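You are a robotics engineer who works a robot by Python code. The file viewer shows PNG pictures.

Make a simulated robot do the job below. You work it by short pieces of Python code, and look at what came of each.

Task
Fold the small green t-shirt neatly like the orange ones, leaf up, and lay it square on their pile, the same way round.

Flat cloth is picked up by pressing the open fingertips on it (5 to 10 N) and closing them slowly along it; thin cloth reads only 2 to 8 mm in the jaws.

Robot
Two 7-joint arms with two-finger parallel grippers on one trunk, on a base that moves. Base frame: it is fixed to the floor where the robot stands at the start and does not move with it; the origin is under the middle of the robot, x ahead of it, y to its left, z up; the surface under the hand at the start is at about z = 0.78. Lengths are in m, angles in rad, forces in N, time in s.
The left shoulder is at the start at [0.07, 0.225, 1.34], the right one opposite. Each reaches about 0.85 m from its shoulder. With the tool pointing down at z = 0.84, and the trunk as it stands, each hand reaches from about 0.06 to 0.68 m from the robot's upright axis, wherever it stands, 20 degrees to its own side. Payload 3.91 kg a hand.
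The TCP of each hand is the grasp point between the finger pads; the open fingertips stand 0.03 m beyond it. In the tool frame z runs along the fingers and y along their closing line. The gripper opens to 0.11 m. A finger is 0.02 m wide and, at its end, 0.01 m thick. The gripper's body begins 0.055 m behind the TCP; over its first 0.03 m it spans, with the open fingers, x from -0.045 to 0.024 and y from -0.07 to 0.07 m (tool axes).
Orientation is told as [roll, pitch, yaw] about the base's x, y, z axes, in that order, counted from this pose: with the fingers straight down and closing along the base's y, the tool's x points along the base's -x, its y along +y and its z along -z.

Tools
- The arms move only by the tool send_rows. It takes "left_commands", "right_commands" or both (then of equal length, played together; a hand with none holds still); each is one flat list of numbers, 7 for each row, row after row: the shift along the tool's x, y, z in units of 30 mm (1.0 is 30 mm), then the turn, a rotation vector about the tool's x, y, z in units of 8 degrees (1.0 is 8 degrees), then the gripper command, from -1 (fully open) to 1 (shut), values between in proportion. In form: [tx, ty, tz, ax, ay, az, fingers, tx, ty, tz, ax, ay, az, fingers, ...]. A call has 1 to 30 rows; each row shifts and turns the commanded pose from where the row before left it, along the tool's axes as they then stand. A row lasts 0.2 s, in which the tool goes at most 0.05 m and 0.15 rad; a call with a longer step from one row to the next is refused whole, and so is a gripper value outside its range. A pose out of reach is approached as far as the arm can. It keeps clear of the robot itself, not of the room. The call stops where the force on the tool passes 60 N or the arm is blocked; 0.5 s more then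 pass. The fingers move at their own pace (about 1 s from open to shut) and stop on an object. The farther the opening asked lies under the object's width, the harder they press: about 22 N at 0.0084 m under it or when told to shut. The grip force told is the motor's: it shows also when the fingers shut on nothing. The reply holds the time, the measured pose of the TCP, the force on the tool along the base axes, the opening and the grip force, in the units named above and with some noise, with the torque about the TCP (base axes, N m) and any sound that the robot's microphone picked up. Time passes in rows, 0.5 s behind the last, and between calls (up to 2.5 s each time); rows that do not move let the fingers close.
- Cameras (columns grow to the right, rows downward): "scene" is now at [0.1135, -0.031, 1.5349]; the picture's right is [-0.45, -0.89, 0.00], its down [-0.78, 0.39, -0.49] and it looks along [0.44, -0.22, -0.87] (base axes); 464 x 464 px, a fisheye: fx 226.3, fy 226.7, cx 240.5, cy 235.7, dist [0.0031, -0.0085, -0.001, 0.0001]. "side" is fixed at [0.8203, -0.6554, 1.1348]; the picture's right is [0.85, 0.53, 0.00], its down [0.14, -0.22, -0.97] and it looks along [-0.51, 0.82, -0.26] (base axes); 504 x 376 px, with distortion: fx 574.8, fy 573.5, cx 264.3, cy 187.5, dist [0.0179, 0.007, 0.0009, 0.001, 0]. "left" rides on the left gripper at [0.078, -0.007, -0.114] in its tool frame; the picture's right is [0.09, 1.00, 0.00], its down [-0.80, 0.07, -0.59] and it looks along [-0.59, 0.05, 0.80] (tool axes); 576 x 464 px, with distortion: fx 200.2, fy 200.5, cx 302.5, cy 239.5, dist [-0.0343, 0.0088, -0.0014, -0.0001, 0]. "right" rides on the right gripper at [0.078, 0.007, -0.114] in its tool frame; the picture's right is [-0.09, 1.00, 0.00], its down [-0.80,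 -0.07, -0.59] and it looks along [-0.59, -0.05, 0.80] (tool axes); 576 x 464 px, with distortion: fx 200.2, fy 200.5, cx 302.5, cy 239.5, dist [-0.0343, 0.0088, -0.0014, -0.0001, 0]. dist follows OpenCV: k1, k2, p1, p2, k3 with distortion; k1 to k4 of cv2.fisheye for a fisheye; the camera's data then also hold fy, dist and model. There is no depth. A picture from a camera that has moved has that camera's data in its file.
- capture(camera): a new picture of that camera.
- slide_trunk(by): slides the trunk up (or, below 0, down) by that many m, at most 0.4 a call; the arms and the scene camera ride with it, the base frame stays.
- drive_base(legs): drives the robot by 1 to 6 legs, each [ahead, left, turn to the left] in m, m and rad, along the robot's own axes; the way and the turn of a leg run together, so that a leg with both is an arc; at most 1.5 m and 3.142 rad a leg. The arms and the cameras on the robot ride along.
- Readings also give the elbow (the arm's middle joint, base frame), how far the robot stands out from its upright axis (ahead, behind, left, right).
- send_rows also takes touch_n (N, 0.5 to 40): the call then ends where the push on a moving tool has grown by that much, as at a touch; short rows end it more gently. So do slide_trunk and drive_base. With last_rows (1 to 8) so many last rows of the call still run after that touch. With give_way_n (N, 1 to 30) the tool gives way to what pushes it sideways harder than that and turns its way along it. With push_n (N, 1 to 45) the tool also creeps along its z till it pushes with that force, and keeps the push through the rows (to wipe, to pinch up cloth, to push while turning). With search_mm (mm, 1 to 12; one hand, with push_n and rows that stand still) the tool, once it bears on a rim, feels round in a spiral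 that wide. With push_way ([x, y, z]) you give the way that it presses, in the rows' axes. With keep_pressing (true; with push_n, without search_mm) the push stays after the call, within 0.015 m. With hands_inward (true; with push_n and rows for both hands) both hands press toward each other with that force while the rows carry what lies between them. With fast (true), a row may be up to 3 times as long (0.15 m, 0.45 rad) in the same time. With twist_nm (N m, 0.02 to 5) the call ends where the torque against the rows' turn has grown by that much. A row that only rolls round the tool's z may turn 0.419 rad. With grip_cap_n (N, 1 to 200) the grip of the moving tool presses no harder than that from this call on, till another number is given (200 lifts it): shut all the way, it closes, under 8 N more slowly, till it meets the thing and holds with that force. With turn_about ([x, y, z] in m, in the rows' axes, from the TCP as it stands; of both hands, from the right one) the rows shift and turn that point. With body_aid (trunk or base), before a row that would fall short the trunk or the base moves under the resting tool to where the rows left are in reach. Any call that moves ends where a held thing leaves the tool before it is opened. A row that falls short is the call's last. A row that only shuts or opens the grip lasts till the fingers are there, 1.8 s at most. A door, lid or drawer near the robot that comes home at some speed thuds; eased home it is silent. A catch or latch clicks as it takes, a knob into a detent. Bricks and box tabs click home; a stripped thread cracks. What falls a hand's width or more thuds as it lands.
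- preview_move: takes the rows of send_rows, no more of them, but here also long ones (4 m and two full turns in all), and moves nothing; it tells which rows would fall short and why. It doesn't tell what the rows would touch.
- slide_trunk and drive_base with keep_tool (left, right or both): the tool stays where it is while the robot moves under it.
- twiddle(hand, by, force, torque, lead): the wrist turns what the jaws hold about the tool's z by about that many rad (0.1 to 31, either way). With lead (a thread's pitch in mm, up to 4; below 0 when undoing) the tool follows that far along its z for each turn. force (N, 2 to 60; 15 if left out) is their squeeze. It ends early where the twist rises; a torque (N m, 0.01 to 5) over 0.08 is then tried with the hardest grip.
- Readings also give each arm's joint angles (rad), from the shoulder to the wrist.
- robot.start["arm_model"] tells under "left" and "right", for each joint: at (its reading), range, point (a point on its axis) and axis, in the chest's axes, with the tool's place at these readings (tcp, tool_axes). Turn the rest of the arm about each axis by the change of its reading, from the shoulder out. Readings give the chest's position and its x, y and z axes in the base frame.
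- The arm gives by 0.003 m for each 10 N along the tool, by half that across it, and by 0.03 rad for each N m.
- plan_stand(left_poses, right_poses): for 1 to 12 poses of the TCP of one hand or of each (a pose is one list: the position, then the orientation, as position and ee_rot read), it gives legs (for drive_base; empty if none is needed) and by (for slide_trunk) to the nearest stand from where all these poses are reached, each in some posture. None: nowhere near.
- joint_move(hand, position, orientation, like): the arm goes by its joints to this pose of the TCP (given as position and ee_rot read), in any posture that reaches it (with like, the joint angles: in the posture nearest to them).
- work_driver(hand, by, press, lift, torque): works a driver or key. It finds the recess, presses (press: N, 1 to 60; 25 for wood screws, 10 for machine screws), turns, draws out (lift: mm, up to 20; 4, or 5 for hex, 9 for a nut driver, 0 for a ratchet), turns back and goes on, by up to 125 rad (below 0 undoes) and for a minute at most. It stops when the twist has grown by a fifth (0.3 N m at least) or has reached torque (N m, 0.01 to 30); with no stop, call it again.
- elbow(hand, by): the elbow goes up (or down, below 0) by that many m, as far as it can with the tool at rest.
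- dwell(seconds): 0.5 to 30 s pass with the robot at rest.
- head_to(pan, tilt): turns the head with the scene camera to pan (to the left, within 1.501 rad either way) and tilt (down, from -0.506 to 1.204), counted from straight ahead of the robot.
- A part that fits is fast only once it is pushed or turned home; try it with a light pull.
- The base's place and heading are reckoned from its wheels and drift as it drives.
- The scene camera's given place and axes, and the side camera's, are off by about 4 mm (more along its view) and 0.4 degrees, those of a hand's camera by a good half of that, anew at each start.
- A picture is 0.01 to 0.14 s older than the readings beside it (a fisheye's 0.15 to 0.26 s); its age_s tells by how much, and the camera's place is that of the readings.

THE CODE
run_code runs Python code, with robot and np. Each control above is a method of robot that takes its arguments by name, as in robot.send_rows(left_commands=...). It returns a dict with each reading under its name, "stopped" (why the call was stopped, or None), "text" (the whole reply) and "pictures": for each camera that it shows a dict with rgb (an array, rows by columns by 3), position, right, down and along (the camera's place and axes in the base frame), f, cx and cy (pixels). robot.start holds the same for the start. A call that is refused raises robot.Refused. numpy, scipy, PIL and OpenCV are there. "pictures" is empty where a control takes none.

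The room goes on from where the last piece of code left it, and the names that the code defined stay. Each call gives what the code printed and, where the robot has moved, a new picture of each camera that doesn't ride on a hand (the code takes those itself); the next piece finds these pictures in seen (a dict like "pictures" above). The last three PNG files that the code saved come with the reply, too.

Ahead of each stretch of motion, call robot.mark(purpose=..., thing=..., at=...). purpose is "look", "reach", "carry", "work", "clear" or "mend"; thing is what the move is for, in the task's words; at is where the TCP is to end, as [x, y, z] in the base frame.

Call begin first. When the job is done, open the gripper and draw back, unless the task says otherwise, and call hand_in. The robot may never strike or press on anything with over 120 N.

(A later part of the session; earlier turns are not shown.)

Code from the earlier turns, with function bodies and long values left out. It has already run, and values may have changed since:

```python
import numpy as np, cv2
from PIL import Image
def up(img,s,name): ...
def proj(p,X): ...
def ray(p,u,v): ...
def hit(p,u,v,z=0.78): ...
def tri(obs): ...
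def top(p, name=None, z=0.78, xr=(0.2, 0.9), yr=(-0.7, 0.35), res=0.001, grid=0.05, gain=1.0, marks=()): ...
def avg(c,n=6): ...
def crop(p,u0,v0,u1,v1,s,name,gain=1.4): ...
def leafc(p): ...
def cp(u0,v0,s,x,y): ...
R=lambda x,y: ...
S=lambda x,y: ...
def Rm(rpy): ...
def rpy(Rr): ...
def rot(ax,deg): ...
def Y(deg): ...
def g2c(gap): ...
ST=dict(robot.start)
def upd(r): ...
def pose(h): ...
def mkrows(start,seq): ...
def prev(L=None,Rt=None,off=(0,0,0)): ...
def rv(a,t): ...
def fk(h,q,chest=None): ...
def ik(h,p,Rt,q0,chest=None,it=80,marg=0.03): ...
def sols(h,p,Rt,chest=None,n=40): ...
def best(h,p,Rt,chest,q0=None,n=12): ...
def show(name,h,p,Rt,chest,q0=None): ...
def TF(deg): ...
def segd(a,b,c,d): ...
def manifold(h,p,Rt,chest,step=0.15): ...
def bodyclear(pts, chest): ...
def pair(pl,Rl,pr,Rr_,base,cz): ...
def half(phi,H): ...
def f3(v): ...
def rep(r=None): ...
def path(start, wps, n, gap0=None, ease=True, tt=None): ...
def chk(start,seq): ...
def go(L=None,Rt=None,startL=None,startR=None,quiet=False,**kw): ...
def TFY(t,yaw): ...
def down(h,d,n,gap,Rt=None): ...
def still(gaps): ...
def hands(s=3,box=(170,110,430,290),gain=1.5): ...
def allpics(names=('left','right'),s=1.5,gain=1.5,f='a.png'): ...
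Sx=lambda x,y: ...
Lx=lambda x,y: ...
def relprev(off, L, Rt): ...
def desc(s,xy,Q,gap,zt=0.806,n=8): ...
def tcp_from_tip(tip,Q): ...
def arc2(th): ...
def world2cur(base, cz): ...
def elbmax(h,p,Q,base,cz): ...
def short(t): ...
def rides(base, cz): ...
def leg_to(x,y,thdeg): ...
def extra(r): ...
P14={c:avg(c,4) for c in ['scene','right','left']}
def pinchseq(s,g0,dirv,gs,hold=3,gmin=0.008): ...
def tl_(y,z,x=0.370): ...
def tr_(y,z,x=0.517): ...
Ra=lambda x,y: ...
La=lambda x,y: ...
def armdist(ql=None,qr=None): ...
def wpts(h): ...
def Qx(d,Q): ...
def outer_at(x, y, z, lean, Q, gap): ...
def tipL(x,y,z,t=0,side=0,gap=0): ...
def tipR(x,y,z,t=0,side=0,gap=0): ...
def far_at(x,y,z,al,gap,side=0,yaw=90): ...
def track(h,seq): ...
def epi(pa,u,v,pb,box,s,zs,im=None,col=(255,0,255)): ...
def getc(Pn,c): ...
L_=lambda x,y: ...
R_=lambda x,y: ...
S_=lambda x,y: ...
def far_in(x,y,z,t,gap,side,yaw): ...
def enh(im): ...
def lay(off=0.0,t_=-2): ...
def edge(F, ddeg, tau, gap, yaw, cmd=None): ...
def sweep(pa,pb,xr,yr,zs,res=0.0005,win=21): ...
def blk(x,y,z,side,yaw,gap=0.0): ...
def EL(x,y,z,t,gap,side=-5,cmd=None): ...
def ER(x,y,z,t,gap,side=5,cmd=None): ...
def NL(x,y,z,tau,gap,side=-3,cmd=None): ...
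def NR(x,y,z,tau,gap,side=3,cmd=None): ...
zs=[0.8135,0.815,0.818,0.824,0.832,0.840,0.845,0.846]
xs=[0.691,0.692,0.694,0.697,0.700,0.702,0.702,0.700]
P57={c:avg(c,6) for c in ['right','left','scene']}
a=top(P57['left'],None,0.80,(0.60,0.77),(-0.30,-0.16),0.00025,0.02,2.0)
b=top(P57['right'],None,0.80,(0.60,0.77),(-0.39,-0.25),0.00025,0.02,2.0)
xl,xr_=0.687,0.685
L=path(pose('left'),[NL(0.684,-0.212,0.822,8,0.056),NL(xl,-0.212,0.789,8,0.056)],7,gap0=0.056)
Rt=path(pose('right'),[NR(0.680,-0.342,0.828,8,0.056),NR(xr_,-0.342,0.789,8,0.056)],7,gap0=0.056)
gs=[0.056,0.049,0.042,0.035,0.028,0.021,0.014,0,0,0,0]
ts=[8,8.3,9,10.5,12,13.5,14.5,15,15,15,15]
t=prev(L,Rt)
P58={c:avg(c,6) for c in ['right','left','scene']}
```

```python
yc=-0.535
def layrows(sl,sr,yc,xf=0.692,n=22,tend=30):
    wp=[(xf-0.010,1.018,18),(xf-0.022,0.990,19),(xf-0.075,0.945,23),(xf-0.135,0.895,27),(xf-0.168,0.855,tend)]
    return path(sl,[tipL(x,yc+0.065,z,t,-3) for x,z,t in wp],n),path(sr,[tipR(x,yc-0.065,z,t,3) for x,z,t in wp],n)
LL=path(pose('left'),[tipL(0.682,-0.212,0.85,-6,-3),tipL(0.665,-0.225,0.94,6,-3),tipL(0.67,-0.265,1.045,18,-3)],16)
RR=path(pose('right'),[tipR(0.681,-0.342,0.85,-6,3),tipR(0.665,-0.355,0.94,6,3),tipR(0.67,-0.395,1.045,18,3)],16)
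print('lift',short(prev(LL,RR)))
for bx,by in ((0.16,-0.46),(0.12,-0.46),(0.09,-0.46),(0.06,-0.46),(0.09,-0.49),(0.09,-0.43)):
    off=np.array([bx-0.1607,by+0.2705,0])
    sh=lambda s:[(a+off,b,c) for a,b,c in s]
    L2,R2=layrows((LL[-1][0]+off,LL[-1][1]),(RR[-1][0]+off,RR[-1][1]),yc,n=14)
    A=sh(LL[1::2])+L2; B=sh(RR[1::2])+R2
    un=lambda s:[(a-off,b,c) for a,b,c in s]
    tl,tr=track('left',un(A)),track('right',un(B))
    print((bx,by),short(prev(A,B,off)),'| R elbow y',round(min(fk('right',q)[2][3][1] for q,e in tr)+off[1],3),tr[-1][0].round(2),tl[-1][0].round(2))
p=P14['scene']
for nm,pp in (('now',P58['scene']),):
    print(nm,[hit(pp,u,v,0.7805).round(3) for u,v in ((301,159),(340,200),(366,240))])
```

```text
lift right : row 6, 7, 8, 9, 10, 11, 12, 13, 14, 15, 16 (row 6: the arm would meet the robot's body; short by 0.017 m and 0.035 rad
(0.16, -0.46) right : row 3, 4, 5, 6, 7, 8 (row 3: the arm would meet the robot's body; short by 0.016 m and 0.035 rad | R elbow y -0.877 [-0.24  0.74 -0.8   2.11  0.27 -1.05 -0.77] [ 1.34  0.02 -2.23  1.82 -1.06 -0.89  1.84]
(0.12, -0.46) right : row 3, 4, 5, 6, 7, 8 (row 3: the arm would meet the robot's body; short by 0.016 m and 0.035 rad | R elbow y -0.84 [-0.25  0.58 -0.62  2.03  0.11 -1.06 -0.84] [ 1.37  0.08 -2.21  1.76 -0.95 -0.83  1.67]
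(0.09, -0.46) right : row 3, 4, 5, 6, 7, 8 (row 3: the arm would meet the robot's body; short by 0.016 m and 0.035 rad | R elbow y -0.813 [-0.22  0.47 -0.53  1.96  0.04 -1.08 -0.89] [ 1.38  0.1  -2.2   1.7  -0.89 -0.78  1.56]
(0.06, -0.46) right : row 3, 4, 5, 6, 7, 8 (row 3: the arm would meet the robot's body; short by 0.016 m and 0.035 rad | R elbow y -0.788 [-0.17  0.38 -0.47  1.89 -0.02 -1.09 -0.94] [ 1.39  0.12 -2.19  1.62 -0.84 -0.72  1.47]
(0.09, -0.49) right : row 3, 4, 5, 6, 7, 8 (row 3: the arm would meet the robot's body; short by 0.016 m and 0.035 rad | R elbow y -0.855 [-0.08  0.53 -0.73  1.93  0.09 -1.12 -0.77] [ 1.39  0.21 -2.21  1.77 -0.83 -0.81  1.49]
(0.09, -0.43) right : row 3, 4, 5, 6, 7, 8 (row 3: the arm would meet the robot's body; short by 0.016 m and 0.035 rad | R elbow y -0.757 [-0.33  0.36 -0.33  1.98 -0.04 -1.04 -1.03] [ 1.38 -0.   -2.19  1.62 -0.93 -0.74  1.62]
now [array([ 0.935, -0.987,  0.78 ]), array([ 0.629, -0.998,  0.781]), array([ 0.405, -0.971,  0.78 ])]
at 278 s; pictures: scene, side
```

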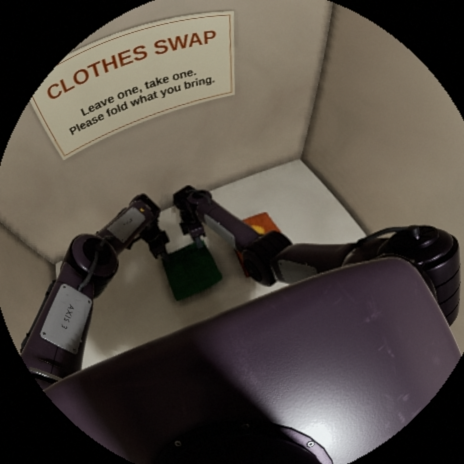

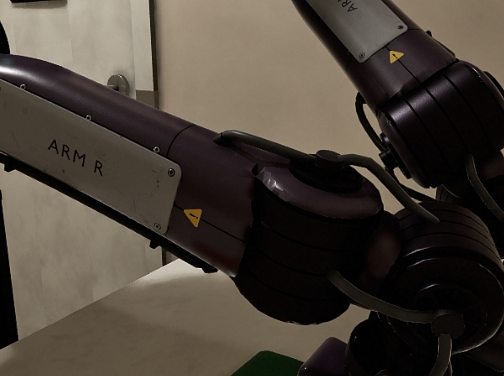

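```python
def lift(wp,n=14):
    return path(pose('left'),[tipL(x,-0.212+dy,z,t,-3) for x,dy,z,t in wp],n),path(pose('right'),[tipR(x,-0.342+dy,z,t,3) for x,dy,z,t in wp],n)
V={'a':[(0.680,0,0.83,0),(0.665,0,0.89,12),(0.66,0,0.955,20)],
   'b':[(0.675,0,0.83,0),(0.645,-0.005,0.89,12),(0.63,-0.02,0.955,20)],
   'c':[(0.680,0,0.83,2),(0.665,-0.005,0.90,15),(0.665,-0.02,0.97,22),(0.67,-0.04,1.045,24)]}
for k,wp in V.items():
    LL,RR=lift(wp); print(k,short(prev(LL,RR)),track('right',RR)[-1][0].round(2))
LL,RR=lift(V['a'])
for bx,by,dz in ((0.10,-0.47,0.09),(0.08,-0.47,0.09),(0.06,-0.47,0.09),(0.08,-0.49,0.09),(0.10,-0.49,0.09)):
    off=np.array([bx-0.1607,by+0.2705,dz])
    sh=lambda s:[(a+off,b,c) for a,b,c in s]
    L2,R2=layrows((LL[-1][0]+off,LL[-1][1]),(RR[-1][0]+off,RR[-1][1]),yc,n=16)
    A=sh(LL)+L2; B=sh(RR)+R2
    un=lambda s:[(a-off,b,c) for a,b,c in s]
    tl,tr=track('left',un(A)),track('right',un(B))
    print((bx,by),short(prev(A,B,off)),'| R elbow y',round(min(fk('right',q)[2][3][1] for q,e in tr)+off[1],3),tr[-1][0].round(2),tl[-1][0].round(2))
```

```text
a every row is in reach [ 0.09  0.05 -0.4   1.87 -0.2  -1.6  -0.96]
b every row is in reach [-0.02  0.08 -0.37  1.99 -0.22 -1.6  -0.97]
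c every row is in reach [ 0.13 -0.03 -0.25  2.05 -0.23 -1.77 -1.09]
(0.1, -0.47) every row is in reach | R elbow y -0.795 [-0.21  0.37 -0.61  1.68  0.18 -0.85 -1.01] [ 1.2   0.05 -2.34  1.47 -0.6  -0.8   1.38]
(0.08, -0.47) every row is in reach | R elbow y -0.784 [-0.17  0.33 -0.57  1.63  0.15 -0.85 -1.02] [ 1.21  0.06 -2.33  1.43 -0.59 -0.76  1.34]
(0.06, -0.47) every row is in reach | R elbow y -0.774 [-0.13  0.3  -0.54  1.58  0.11 -0.86 -1.04] [ 1.21  0.06 -2.32  1.37 -0.57 -0.71  1.3 ]
(0.08, -0.49) every row is in reach | R elbow y -0.807 [-0.11  0.35 -0.68  1.61  0.19 -0.87 -0.96] [ 1.22  0.12 -2.34  1.47 -0.54 -0.77  1.3 ]
(0.1, -0.49) every row is in reach | R elbow y -0.819 [-0.14  0.39 -0.72  1.66  0.23 -0.87 -0.95] [ 1.21  0.12 -2.35  1.52 -0.56 -0.82  1.33]
at 278 s; pictures: scene, side
```

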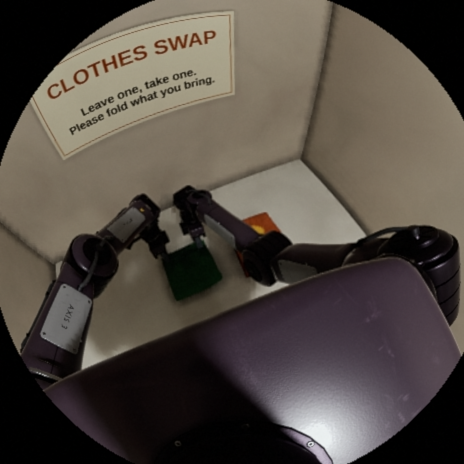

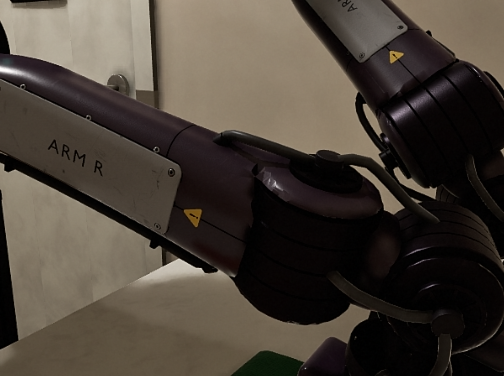

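```python
LL,RR=lift(V['c'],18)
for bx,by in ((0.12,-0.46),(0.10,-0.46)):
    off=np.array([bx-0.1607,by+0.2705,0]); sh=lambda s:[(a+off,b,c) for a,b,c in s]
    L2,R2=layrows((LL[-1][0]+off,LL[-1][1]),(RR[-1][0]+off,RR[-1][1]),yc,n=12)
    A=sh(LL)+L2; B=sh(RR)+R2; un=lambda s:[(a-off,b,c) for a,b,c in s]; tr=track('right',un(B))
    print((bx,by),short(prev(A,B,off)),'| R elbow y',round(min(fk('right',q)[2][3][1] for q,e in tr)+off[1],3))
t=prev(LL,RR); print(short(t))
if 'every row' in t and 'short' not in t:
    robot.mark(purpose='carry',thing='green t-shirt',at=[0.51,-0.60,0.88]); r=go(LL,RR); print(armdist())
P59={c:avg(c,4) for c in ['right','left','scene','side']}
Image.fromarray(np.vstack([crop(P59['left'],160,120,460,280,4,None,1.8),crop(P59['right'],140,120,440,280,4,None,1.8)])).save('a.png')
crop(P59['side'],200,60,504,376,3,'b.png',1.7)
crop(P59['scene'],130,150,310,300,6,'c.png',1.7)
```

```text
(0.12, -0.46) every row is in reach | R elbow y -0.83
(0.1, -0.46) every row is in reach | R elbow y -0.811
every row is in reach
>> left joints allow a turn about the tool's z of: [4.887, -1.571] | right joints allow a turn about the tool's z of: [0.698, -1.222] | stops so far: 1
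left [ 0.657  -0.2498  1.0717] [ 24.2  -2.9 -90.2] F [-0.4  0.9 -0.6] gap 0.0081 19.4 q [ 1.77  0.34 -1.9   1.85 -1.19 -0.31  1.5 ] elb [0.519, 0.034, 1.4]
right [ 0.6581 -0.3835  1.0703] [-23.1  -2.8  90.3] F [ 0.4 -0.3 -1.7] gap 0.0062 17.0 q [ 0.13 -0.01 -0.26  2.05 -0.18 -1.78 -1.13] elb [0.29, -0.489, 1.055]
t 282.9 base [0.1607, -0.2705, -0.008] chest [0.1663, -0.2723, 1.3519] out [0.52, 0.26, 0.37, 0.28]
0.135
at 284 s; pictures: scene, side, a.png, b.png, c.png
```

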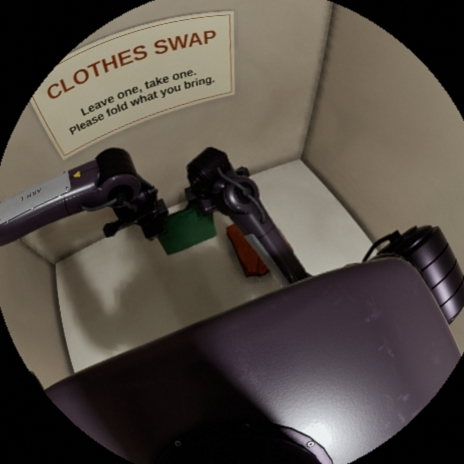

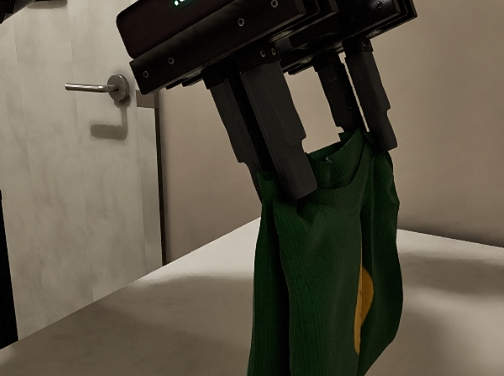

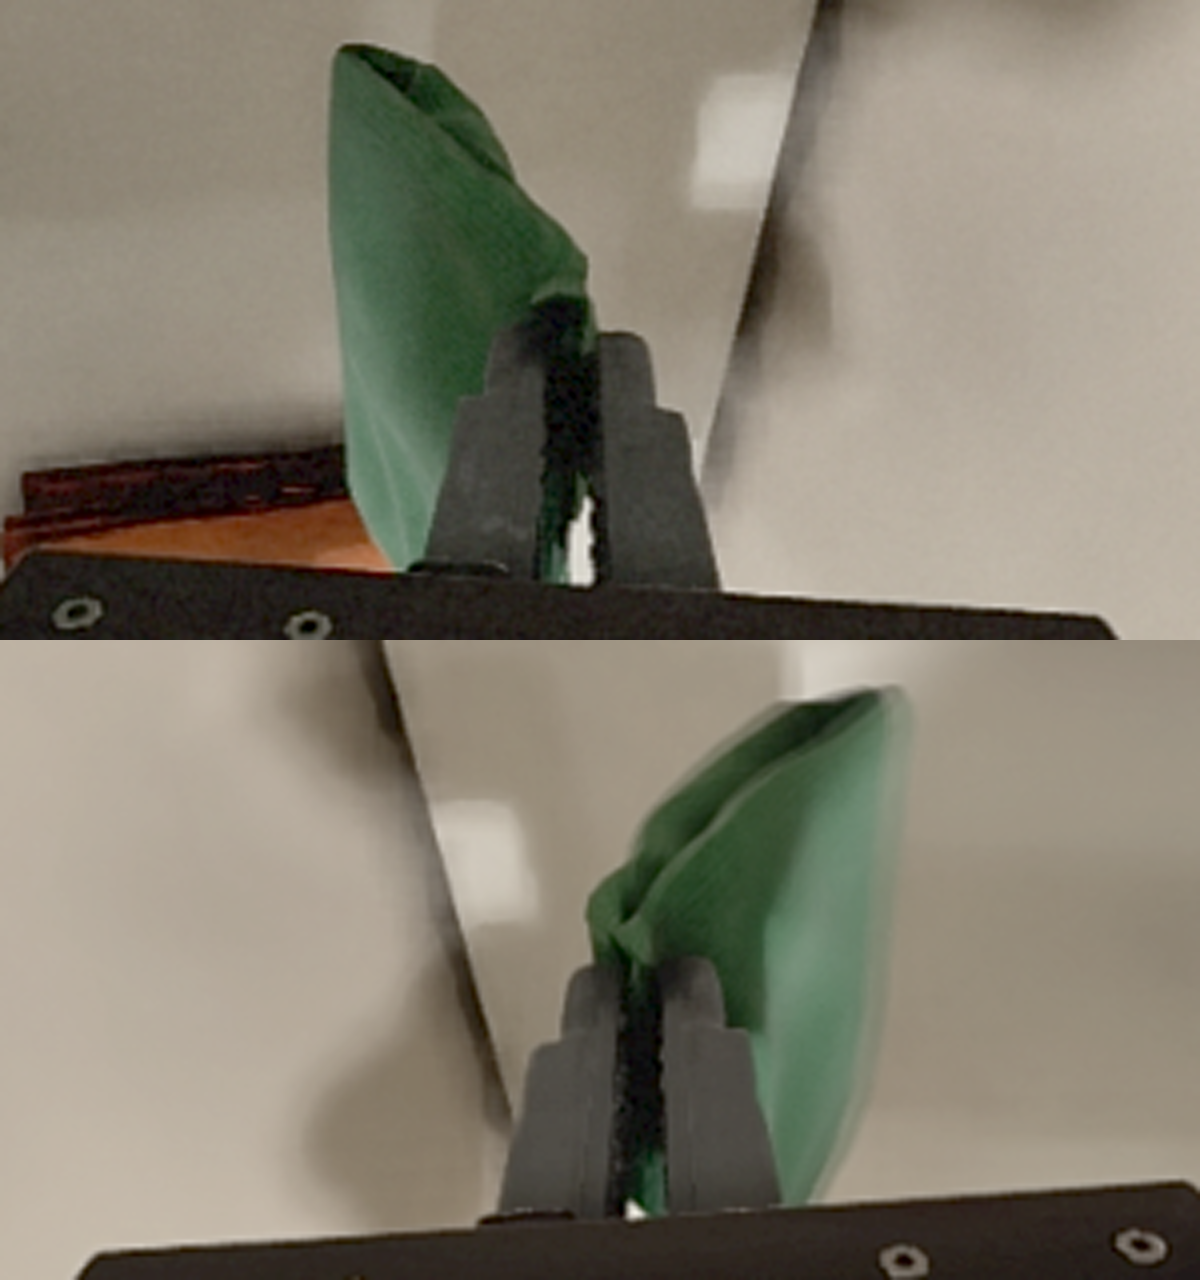

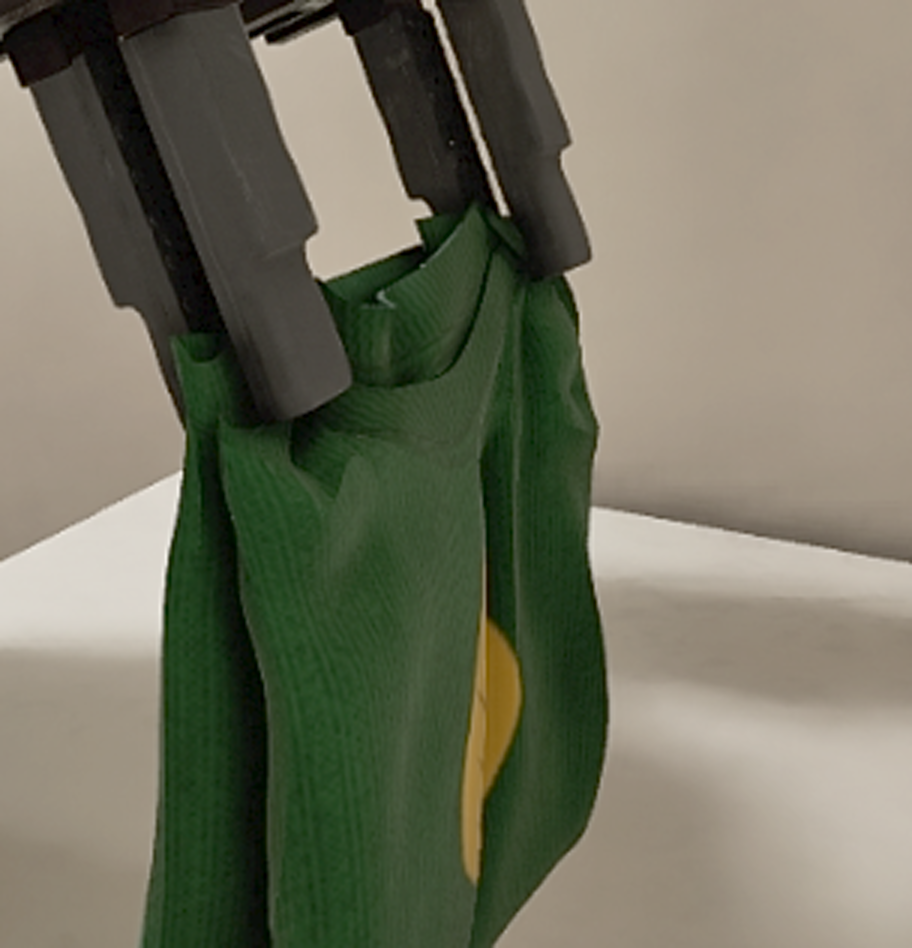

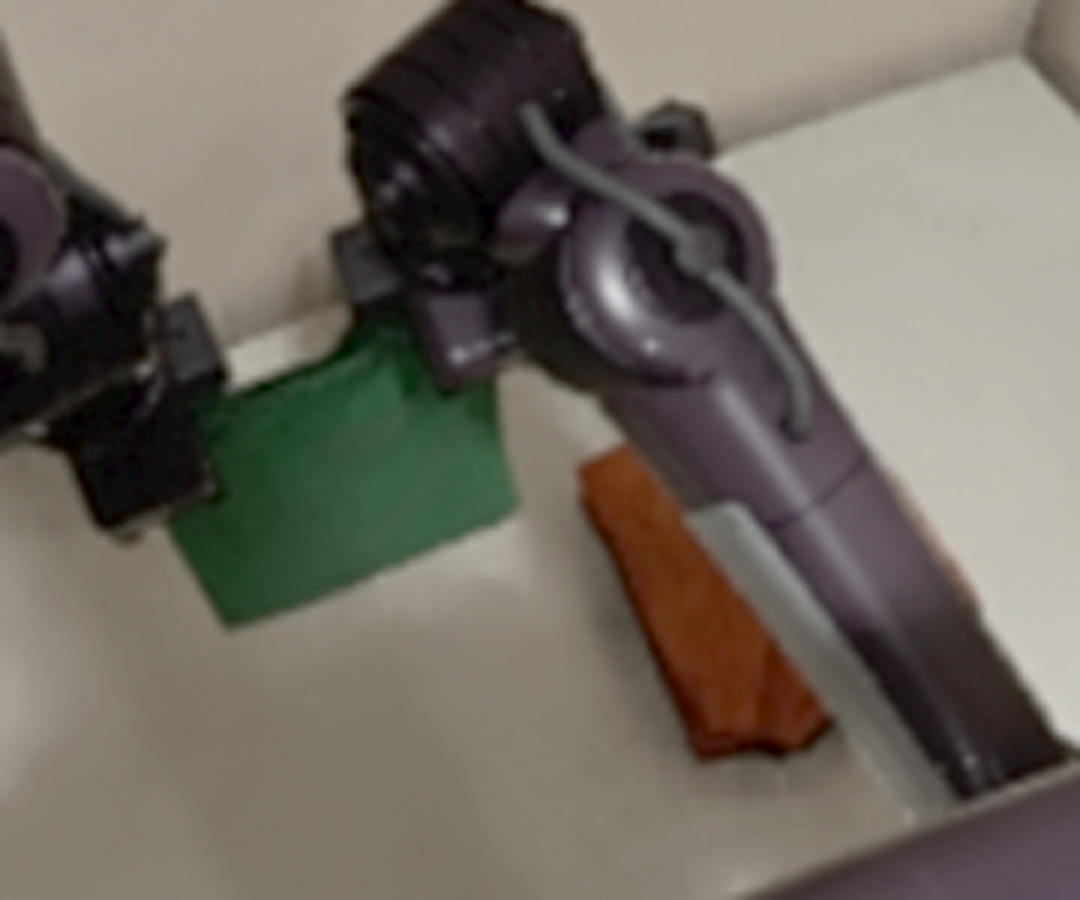

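```python
A=tri([(P59['left'],)+cp(160,120,4,342,50),(P59['scene'],)+cp(130,150,6,230,630)]); B=tri([(P59['right'],)+cp(140,120,4,893,50),(P59['scene'],)+cp(130,150,6,520,508)])
print(A,B)
if min(A[0][2],B[0][2])>0.85:
    r=robot.drive_base(legs=[leg_to(0.125,-0.46,-0.4)]); rep(r); extra(r)
    P60={c:avg(c,2) for c in ['right','left','scene']}
    Image.fromarray(np.vstack([crop(P60['left'],100,90,440,280,3,None,1.6),crop(P60['right'],160,90,500,280,3,None,1.6)])).save('a.png')
    a=top(P60['left'],None,0.833,(0.43,0.76),(-0.56,-0.40),0.0004,0.02,1.8)
    b=top(P60['right'],None,0.833,(0.43,0.76),(-0.67,-0.51),0.0004,0.02,1.8)
    c=top(P60['scene'],None,0.833,(0.43,0.76),(-0.67,-0.40),0.0004,0.02,1.8)
    Image.fromarray(np.hstack([a,b,c])).save('b.png')
```

```text
(array([ 0.65563209, -0.22521883,  0.88677341]), [array([-0.8, -0.9]), array([ 0.2, -0.4])]) (array([ 0.65230284, -0.40276742,  0.88419149]), [array([-1.5,  1.7]), array([0.7, 0.2])])
left [ 0.6226 -0.4397  1.0718] [ 24.2  -2.8 -90.3] F [ 0.9  0.7 -0.7] gap 0.0081 19.6 q [ 1.77  0.34 -1.9   1.85 -1.19 -0.31  1.5 ] elb [0.485, -0.155, 1.4]
right [ 0.6236 -0.5738  1.0698] [-23.2  -3.2  90.2] F [-0.6  0.1 -2.1] gap 0.0062 16.4 q [ 0.12 -0.02 -0.26  2.06 -0.18 -1.78 -1.13] elb [0.255, -0.676, 1.055]
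t 286.6 base [0.129, -0.4612, -0.004] chest [0.1319, -0.4618, 1.3519] out [0.52, 0.26, 0.37, 0.28]
>> ['stops so far: 1']
at 287 s; pictures: scene, side, a.png, b.png
```

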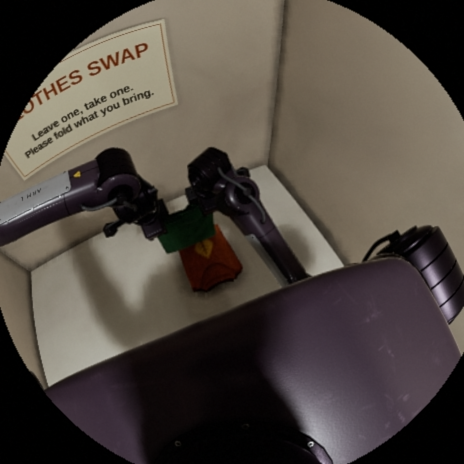

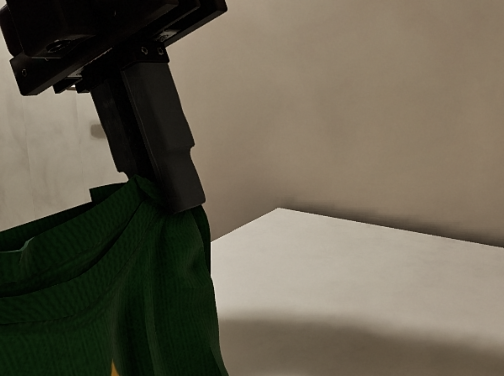

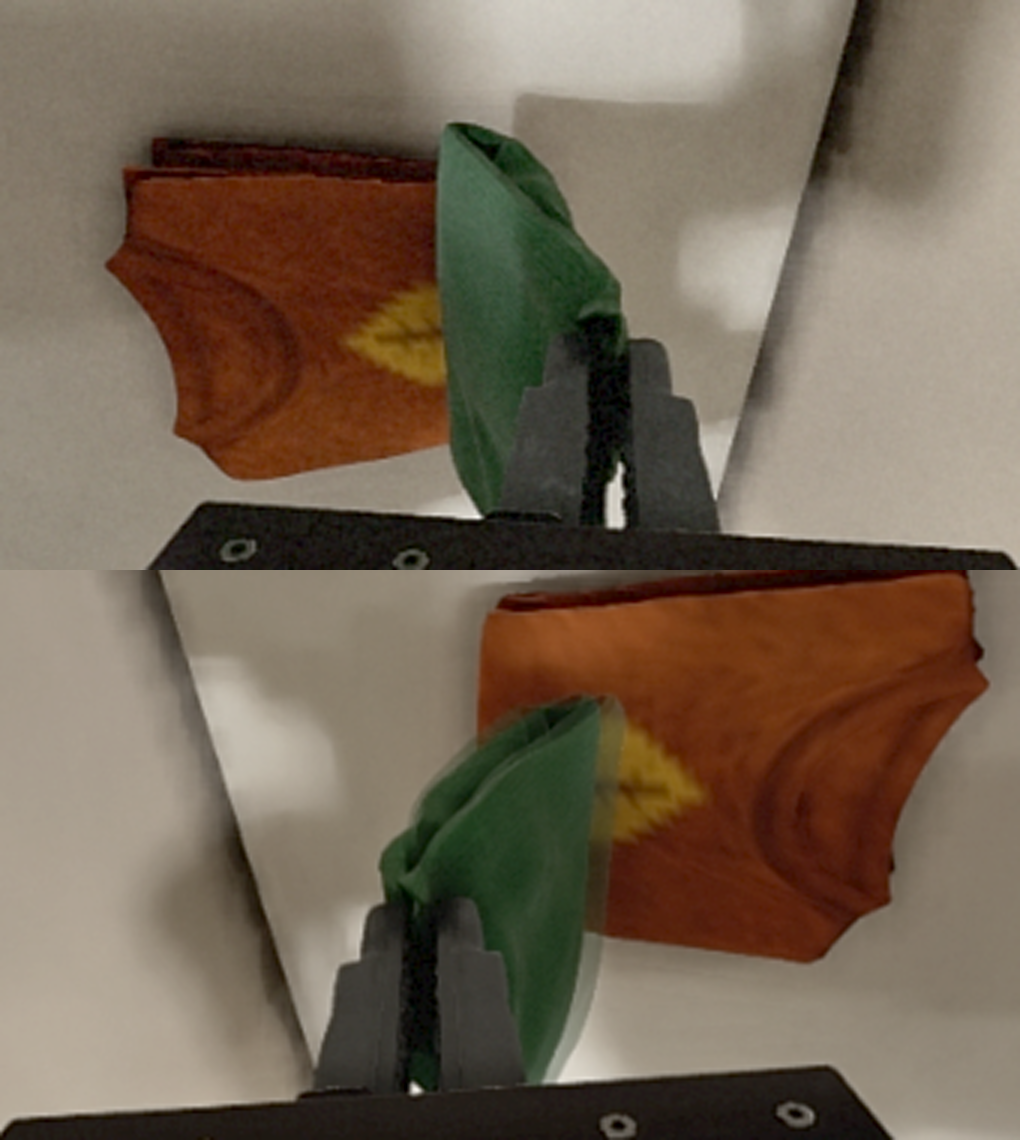

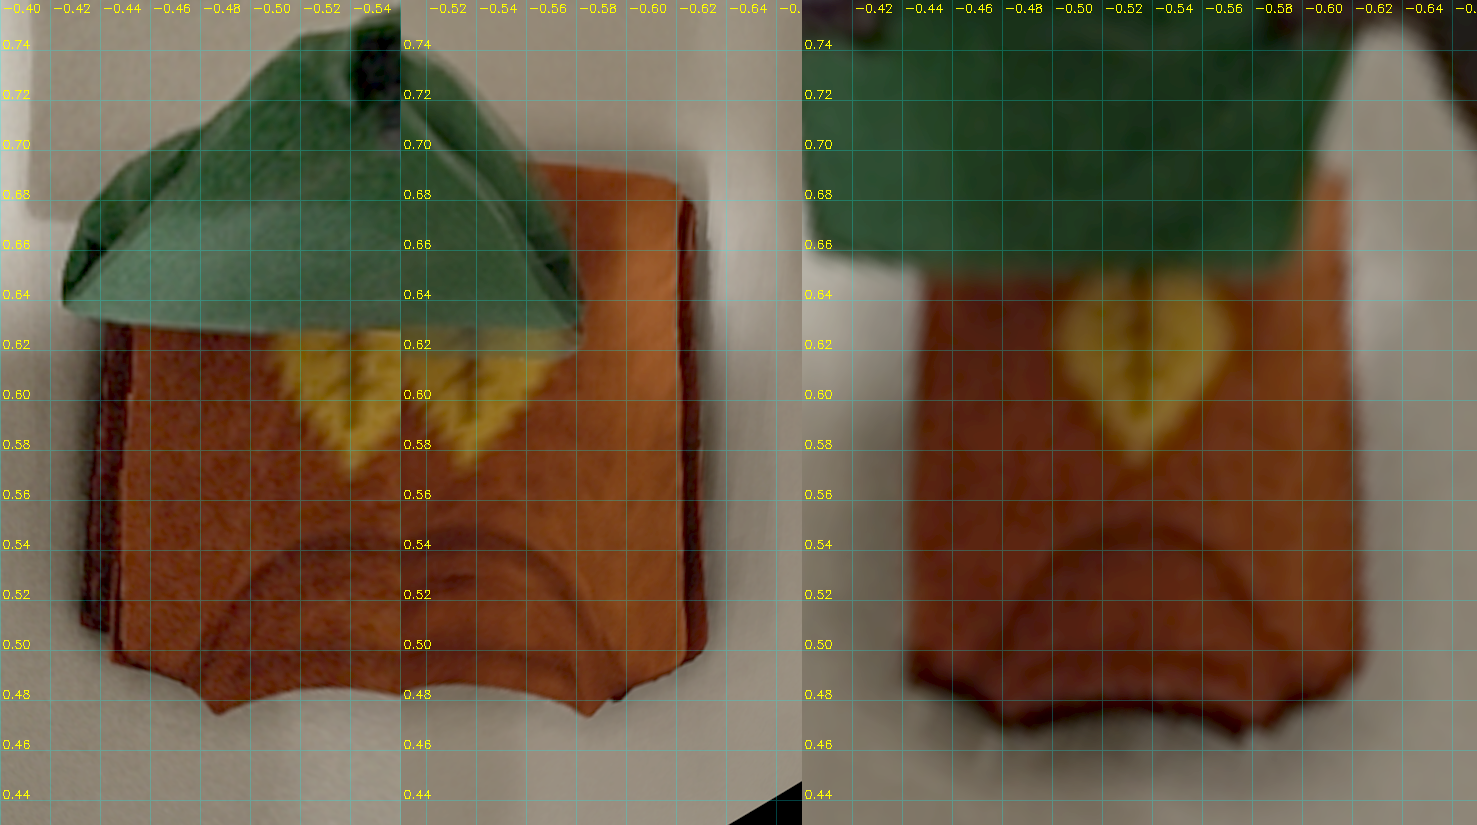

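```python
yc=-0.539
wa=[(0.675,yc+0.008,1.028,21),(0.694,yc,1.004,19),(0.690,yc,0.988,19)]
wb=[(0.637,yc,0.962,21),(0.588,yc,0.923,24),(0.550,yc,0.885,27)]
def two(sl,sr,wp,n,dy=0.065):
    return path(sl,[tipL(x,y+dy,z,t,-3) for x,y,z,t in wp],n),path(sr,[tipR(x,y-dy,z,t,3) for x,y,z,t in wp],n)
L,Rt=two(pose('left'),pose('right'),wa,14)
L2,R2=two(L[-1][:2],Rt[-1][:2],wb,14); L+=L2; Rt+=R2
L3,R3=two(L[-1][:2],Rt[-1][:2],[(0.526,yc,0.856,32)],2)
t=prev(L+L3,Rt+R3); print(short(t)); print(min(fk('right',q)[2][3][1] for q,e in track('right',Rt+R3)))
if 'every row' in t and 'short' not in t:
    robot.mark(purpose='carry',thing='green t-shirt',at=[float(v) for v in R3[-1][0]]); r=go(L,Rt); print(armdist())
P61={c:avg(c,4) for c in ['right','left','scene']}
Image.fromarray(np.vstack([crop(P61['left'],160,110,500,280,4,None,1.7),crop(P61['right'],100,110,440,280,4,None,1.7)])).save('a.png')
a=top(P61['left'],None,0.845,(0.43,0.76),(-0.56,-0.40),0.0004,0.02,1.8)
b=top(P61['right'],None,0.845,(0.43,0.76),(-0.67,-0.51),0.0004,0.02,1.8)
c=top(P61['scene'],None,0.85,(0.43,0.76),(-0.67,-0.40),0.0004,0.02,1.8)
Image.fromarray(np.hstack([a,b,c])).save('b.png')
```

```text
every row is in reach
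-0.8317714376947318
>> left joints allow a turn about the tool's z of: [5.061, -4.887] | right joints allow a turn about the tool's z of: [1.571, -4.363] | stops so far: 1
left [ 0.5366 -0.4727  0.9114] [ 27.   -3.  -90.1] F [1.5 1.6 2. ] gap 0.0081 19.0 q [ 1.43  0.12 -2.12  1.77 -1.   -0.72  1.62] elb [0.496, -0.218, 1.298]
right [ 0.5362 -0.6054  0.9113] [-26.9  -2.9  90.2] F [ 0.3 -0.3 -0.1] gap 0.0062 17.0 q [-0.3   0.37 -0.39  2.07 -0.03 -1.21 -0.99] elb [0.132, -0.786, 1.074]
t 292.9 base [0.129, -0.4613, -0.004] chest [0.1314, -0.4616, 1.3516] out [0.43, 0.26, 0.31, 0.4]
0.133
at 293 s; pictures: scene, side, a.png, b.png
```

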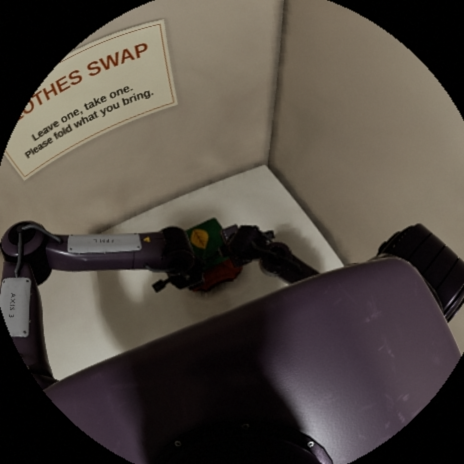

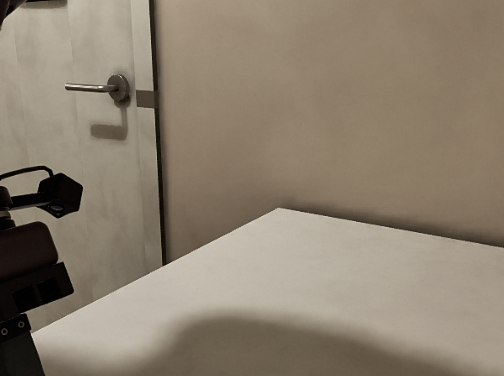

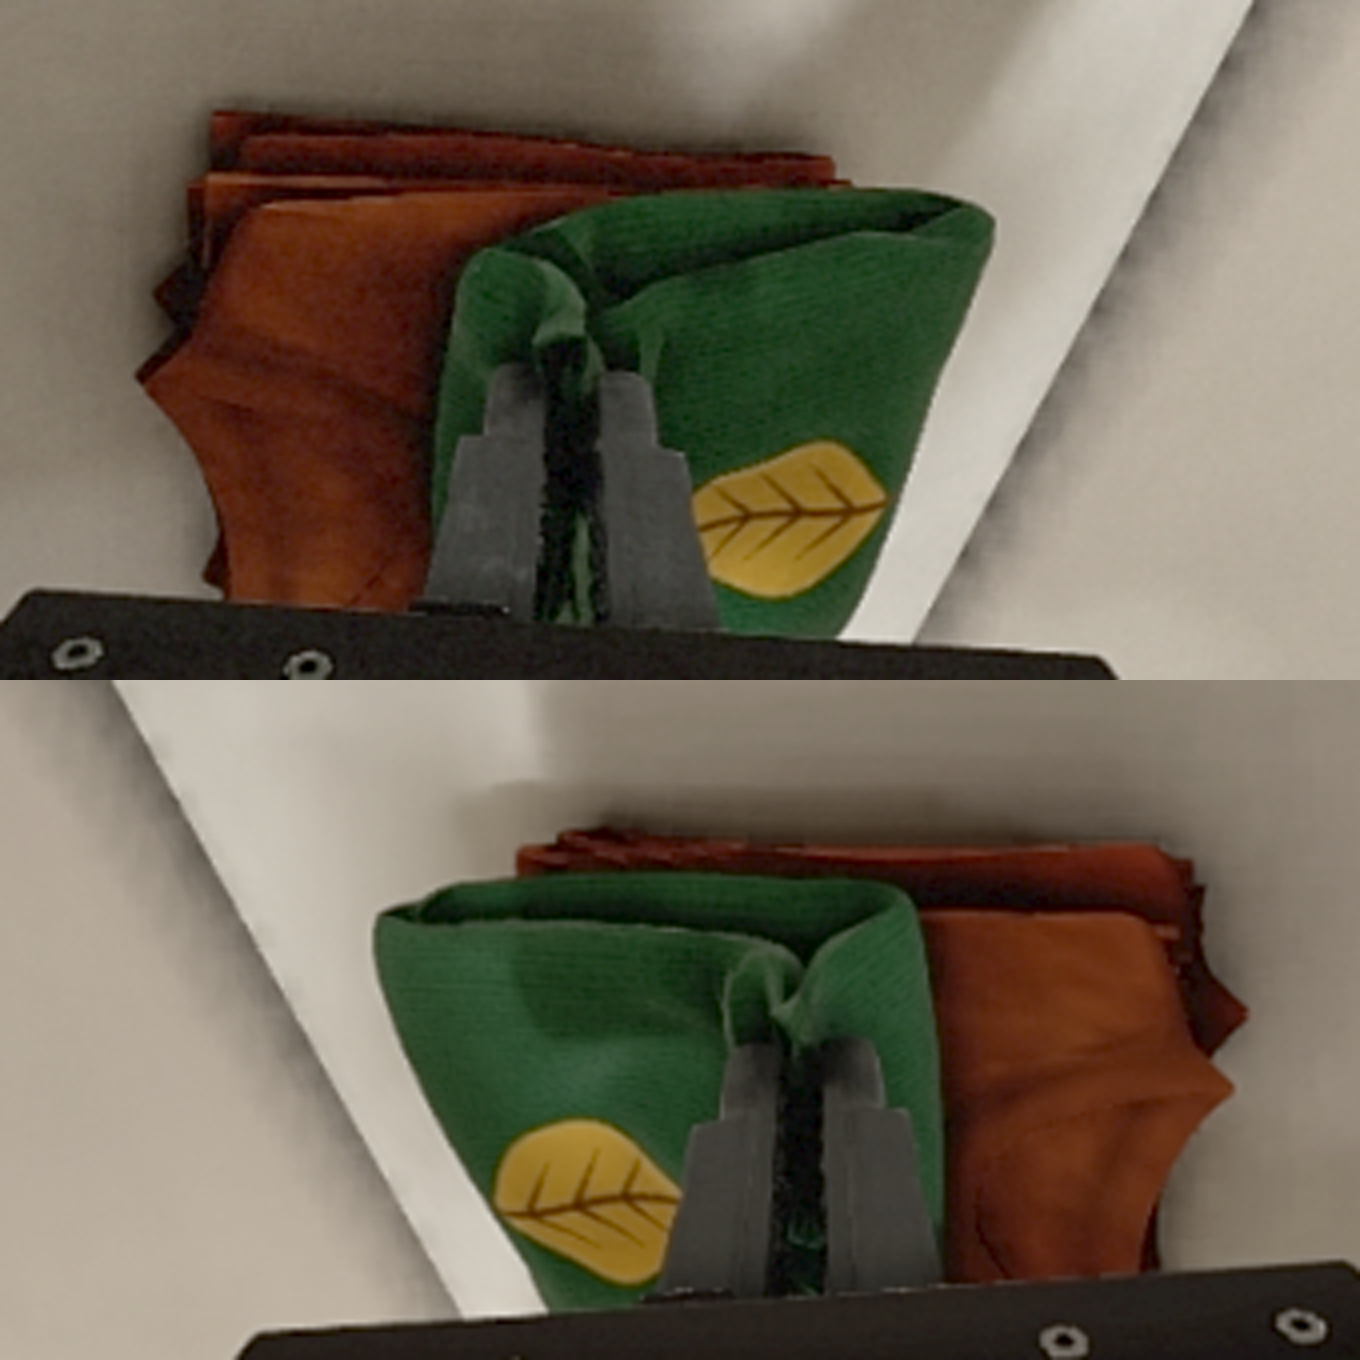

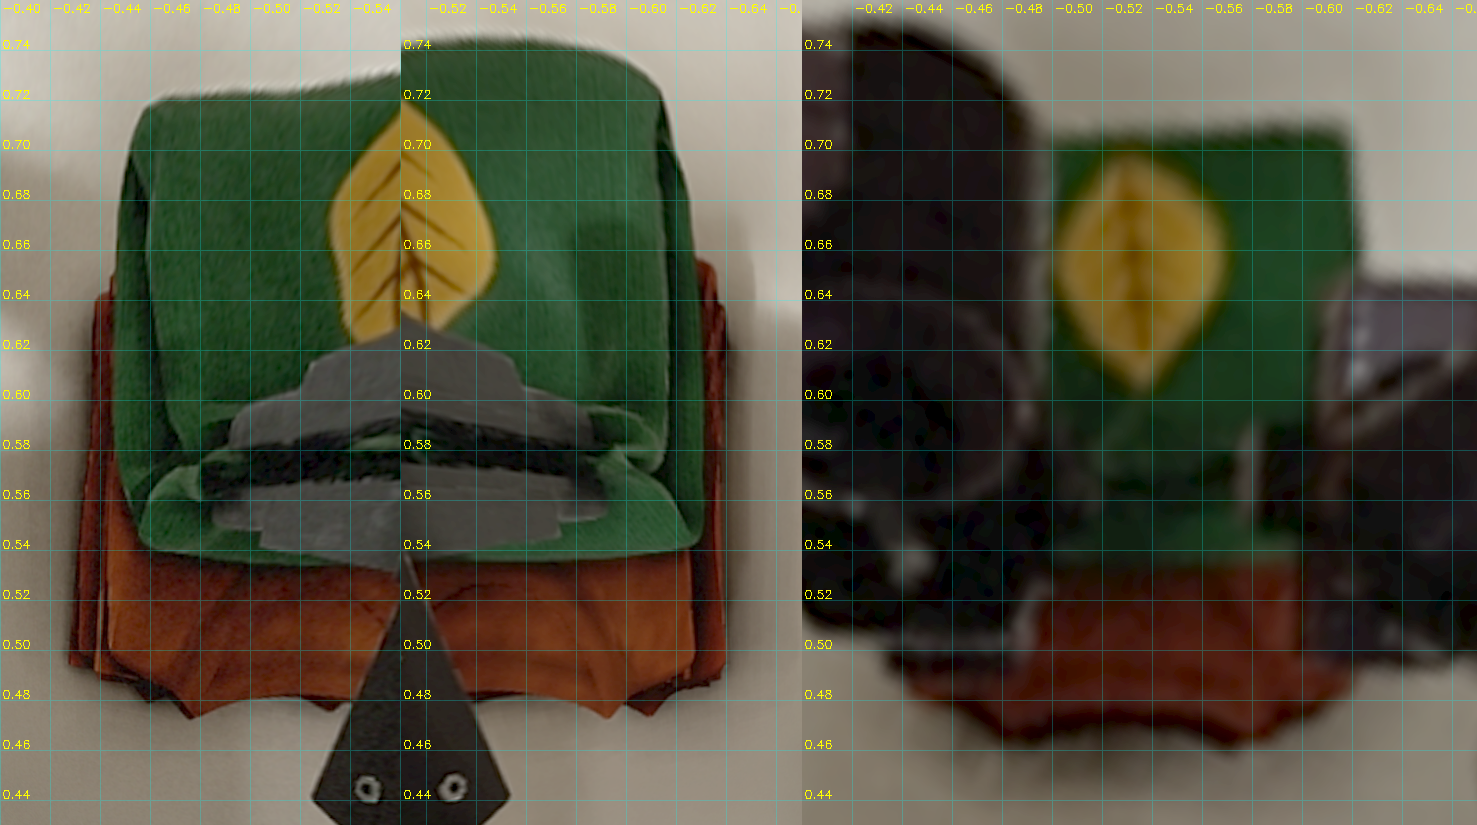

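```python
L_=lambda x,y:(P61['left'],)+cp(160,110,4,x,y)
R_=lambda x,y:(P61['right'],)+cp(100,110,4,x,y-680)
for n,o in dict(v1=[L_(750,515),R_(628,1195)],v2=[L_(800,512),R_(580,1201)],v3=[L_(850,512),R_(535,1210)],base=[L_(886,502),R_(498,1213)],
    colL=[L_(140,378),R_(1160,1290)]).items():
    X,e=tri(o); print(n,X.round(3),e)
for z in (0.84,0.85,0.86,0.87):
    print(z,'rimL',hit(*L_(995,222),z).round(3),'rimR',hit(*R_(375,930),z).round(3),'bulgeL',hit(*L_(462,275),z).round(3),'bulgeR',hit(*R_(912,900),z).round(3))
print('orange collar pts',hit(*L_(140,378),0.833).round(3),hit(*R_(1234,1085),0.833).round(3))
crop(P61['scene'],160,200,260,300,9,'a.png',1.7)
Image.fromarray(np.vstack([enh(crop(P61['left'],250,140,420,240,7,None,1.8)),enh(crop(P61['right'],180,140,350,240,7,None,1.8))])).save('b.png')
```

```text
v1 [ 0.631 -0.538  0.865] [array([0.4, 0.1]), array([ 0.4, -0.1])]
v2 [ 0.646 -0.536  0.871] [array([0.5, 0.2]), array([ 0.5, -0.2])]
v3 [ 0.66  -0.535  0.878] [array([0.4, 0.2]), array([ 0.4, -0.2])]
base [ 0.673 -0.532  0.881] [array([1.2, 0.5]), array([ 1.2, -0.5])]
colL [ 0.475 -0.496  0.808] [array([ 3. , -0.4]), array([2.2, 0.6])]
0.84 rimL [ 0.725 -0.461  0.84 ] rimR [ 0.737 -0.606  0.84 ] bulgeL [ 0.543 -0.463  0.84 ] bulgeR [ 0.544 -0.625  0.84 ]
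0.85 rimL [ 0.71  -0.456  0.85 ] rimR [ 0.721 -0.61   0.85 ] bulgeL [ 0.539 -0.459  0.85 ] bulgeR [ 0.54  -0.629  0.85 ]
0.86 rimL [ 0.695 -0.452  0.86 ] rimR [ 0.706 -0.615  0.86 ] bulgeL [ 0.535 -0.454  0.86 ] bulgeR [ 0.536 -0.633  0.86 ]
0.87 rimL [ 0.68  -0.448  0.87 ] rimR [ 0.69 -0.62  0.87] bulgeL [ 0.531 -0.45   0.87 ] bulgeR [ 0.532 -0.637  0.87 ]
orange collar pts [ 0.473 -0.483  0.833] [ 0.472 -0.587  0.833]
at 293 s; pictures: a.png, b.png
```

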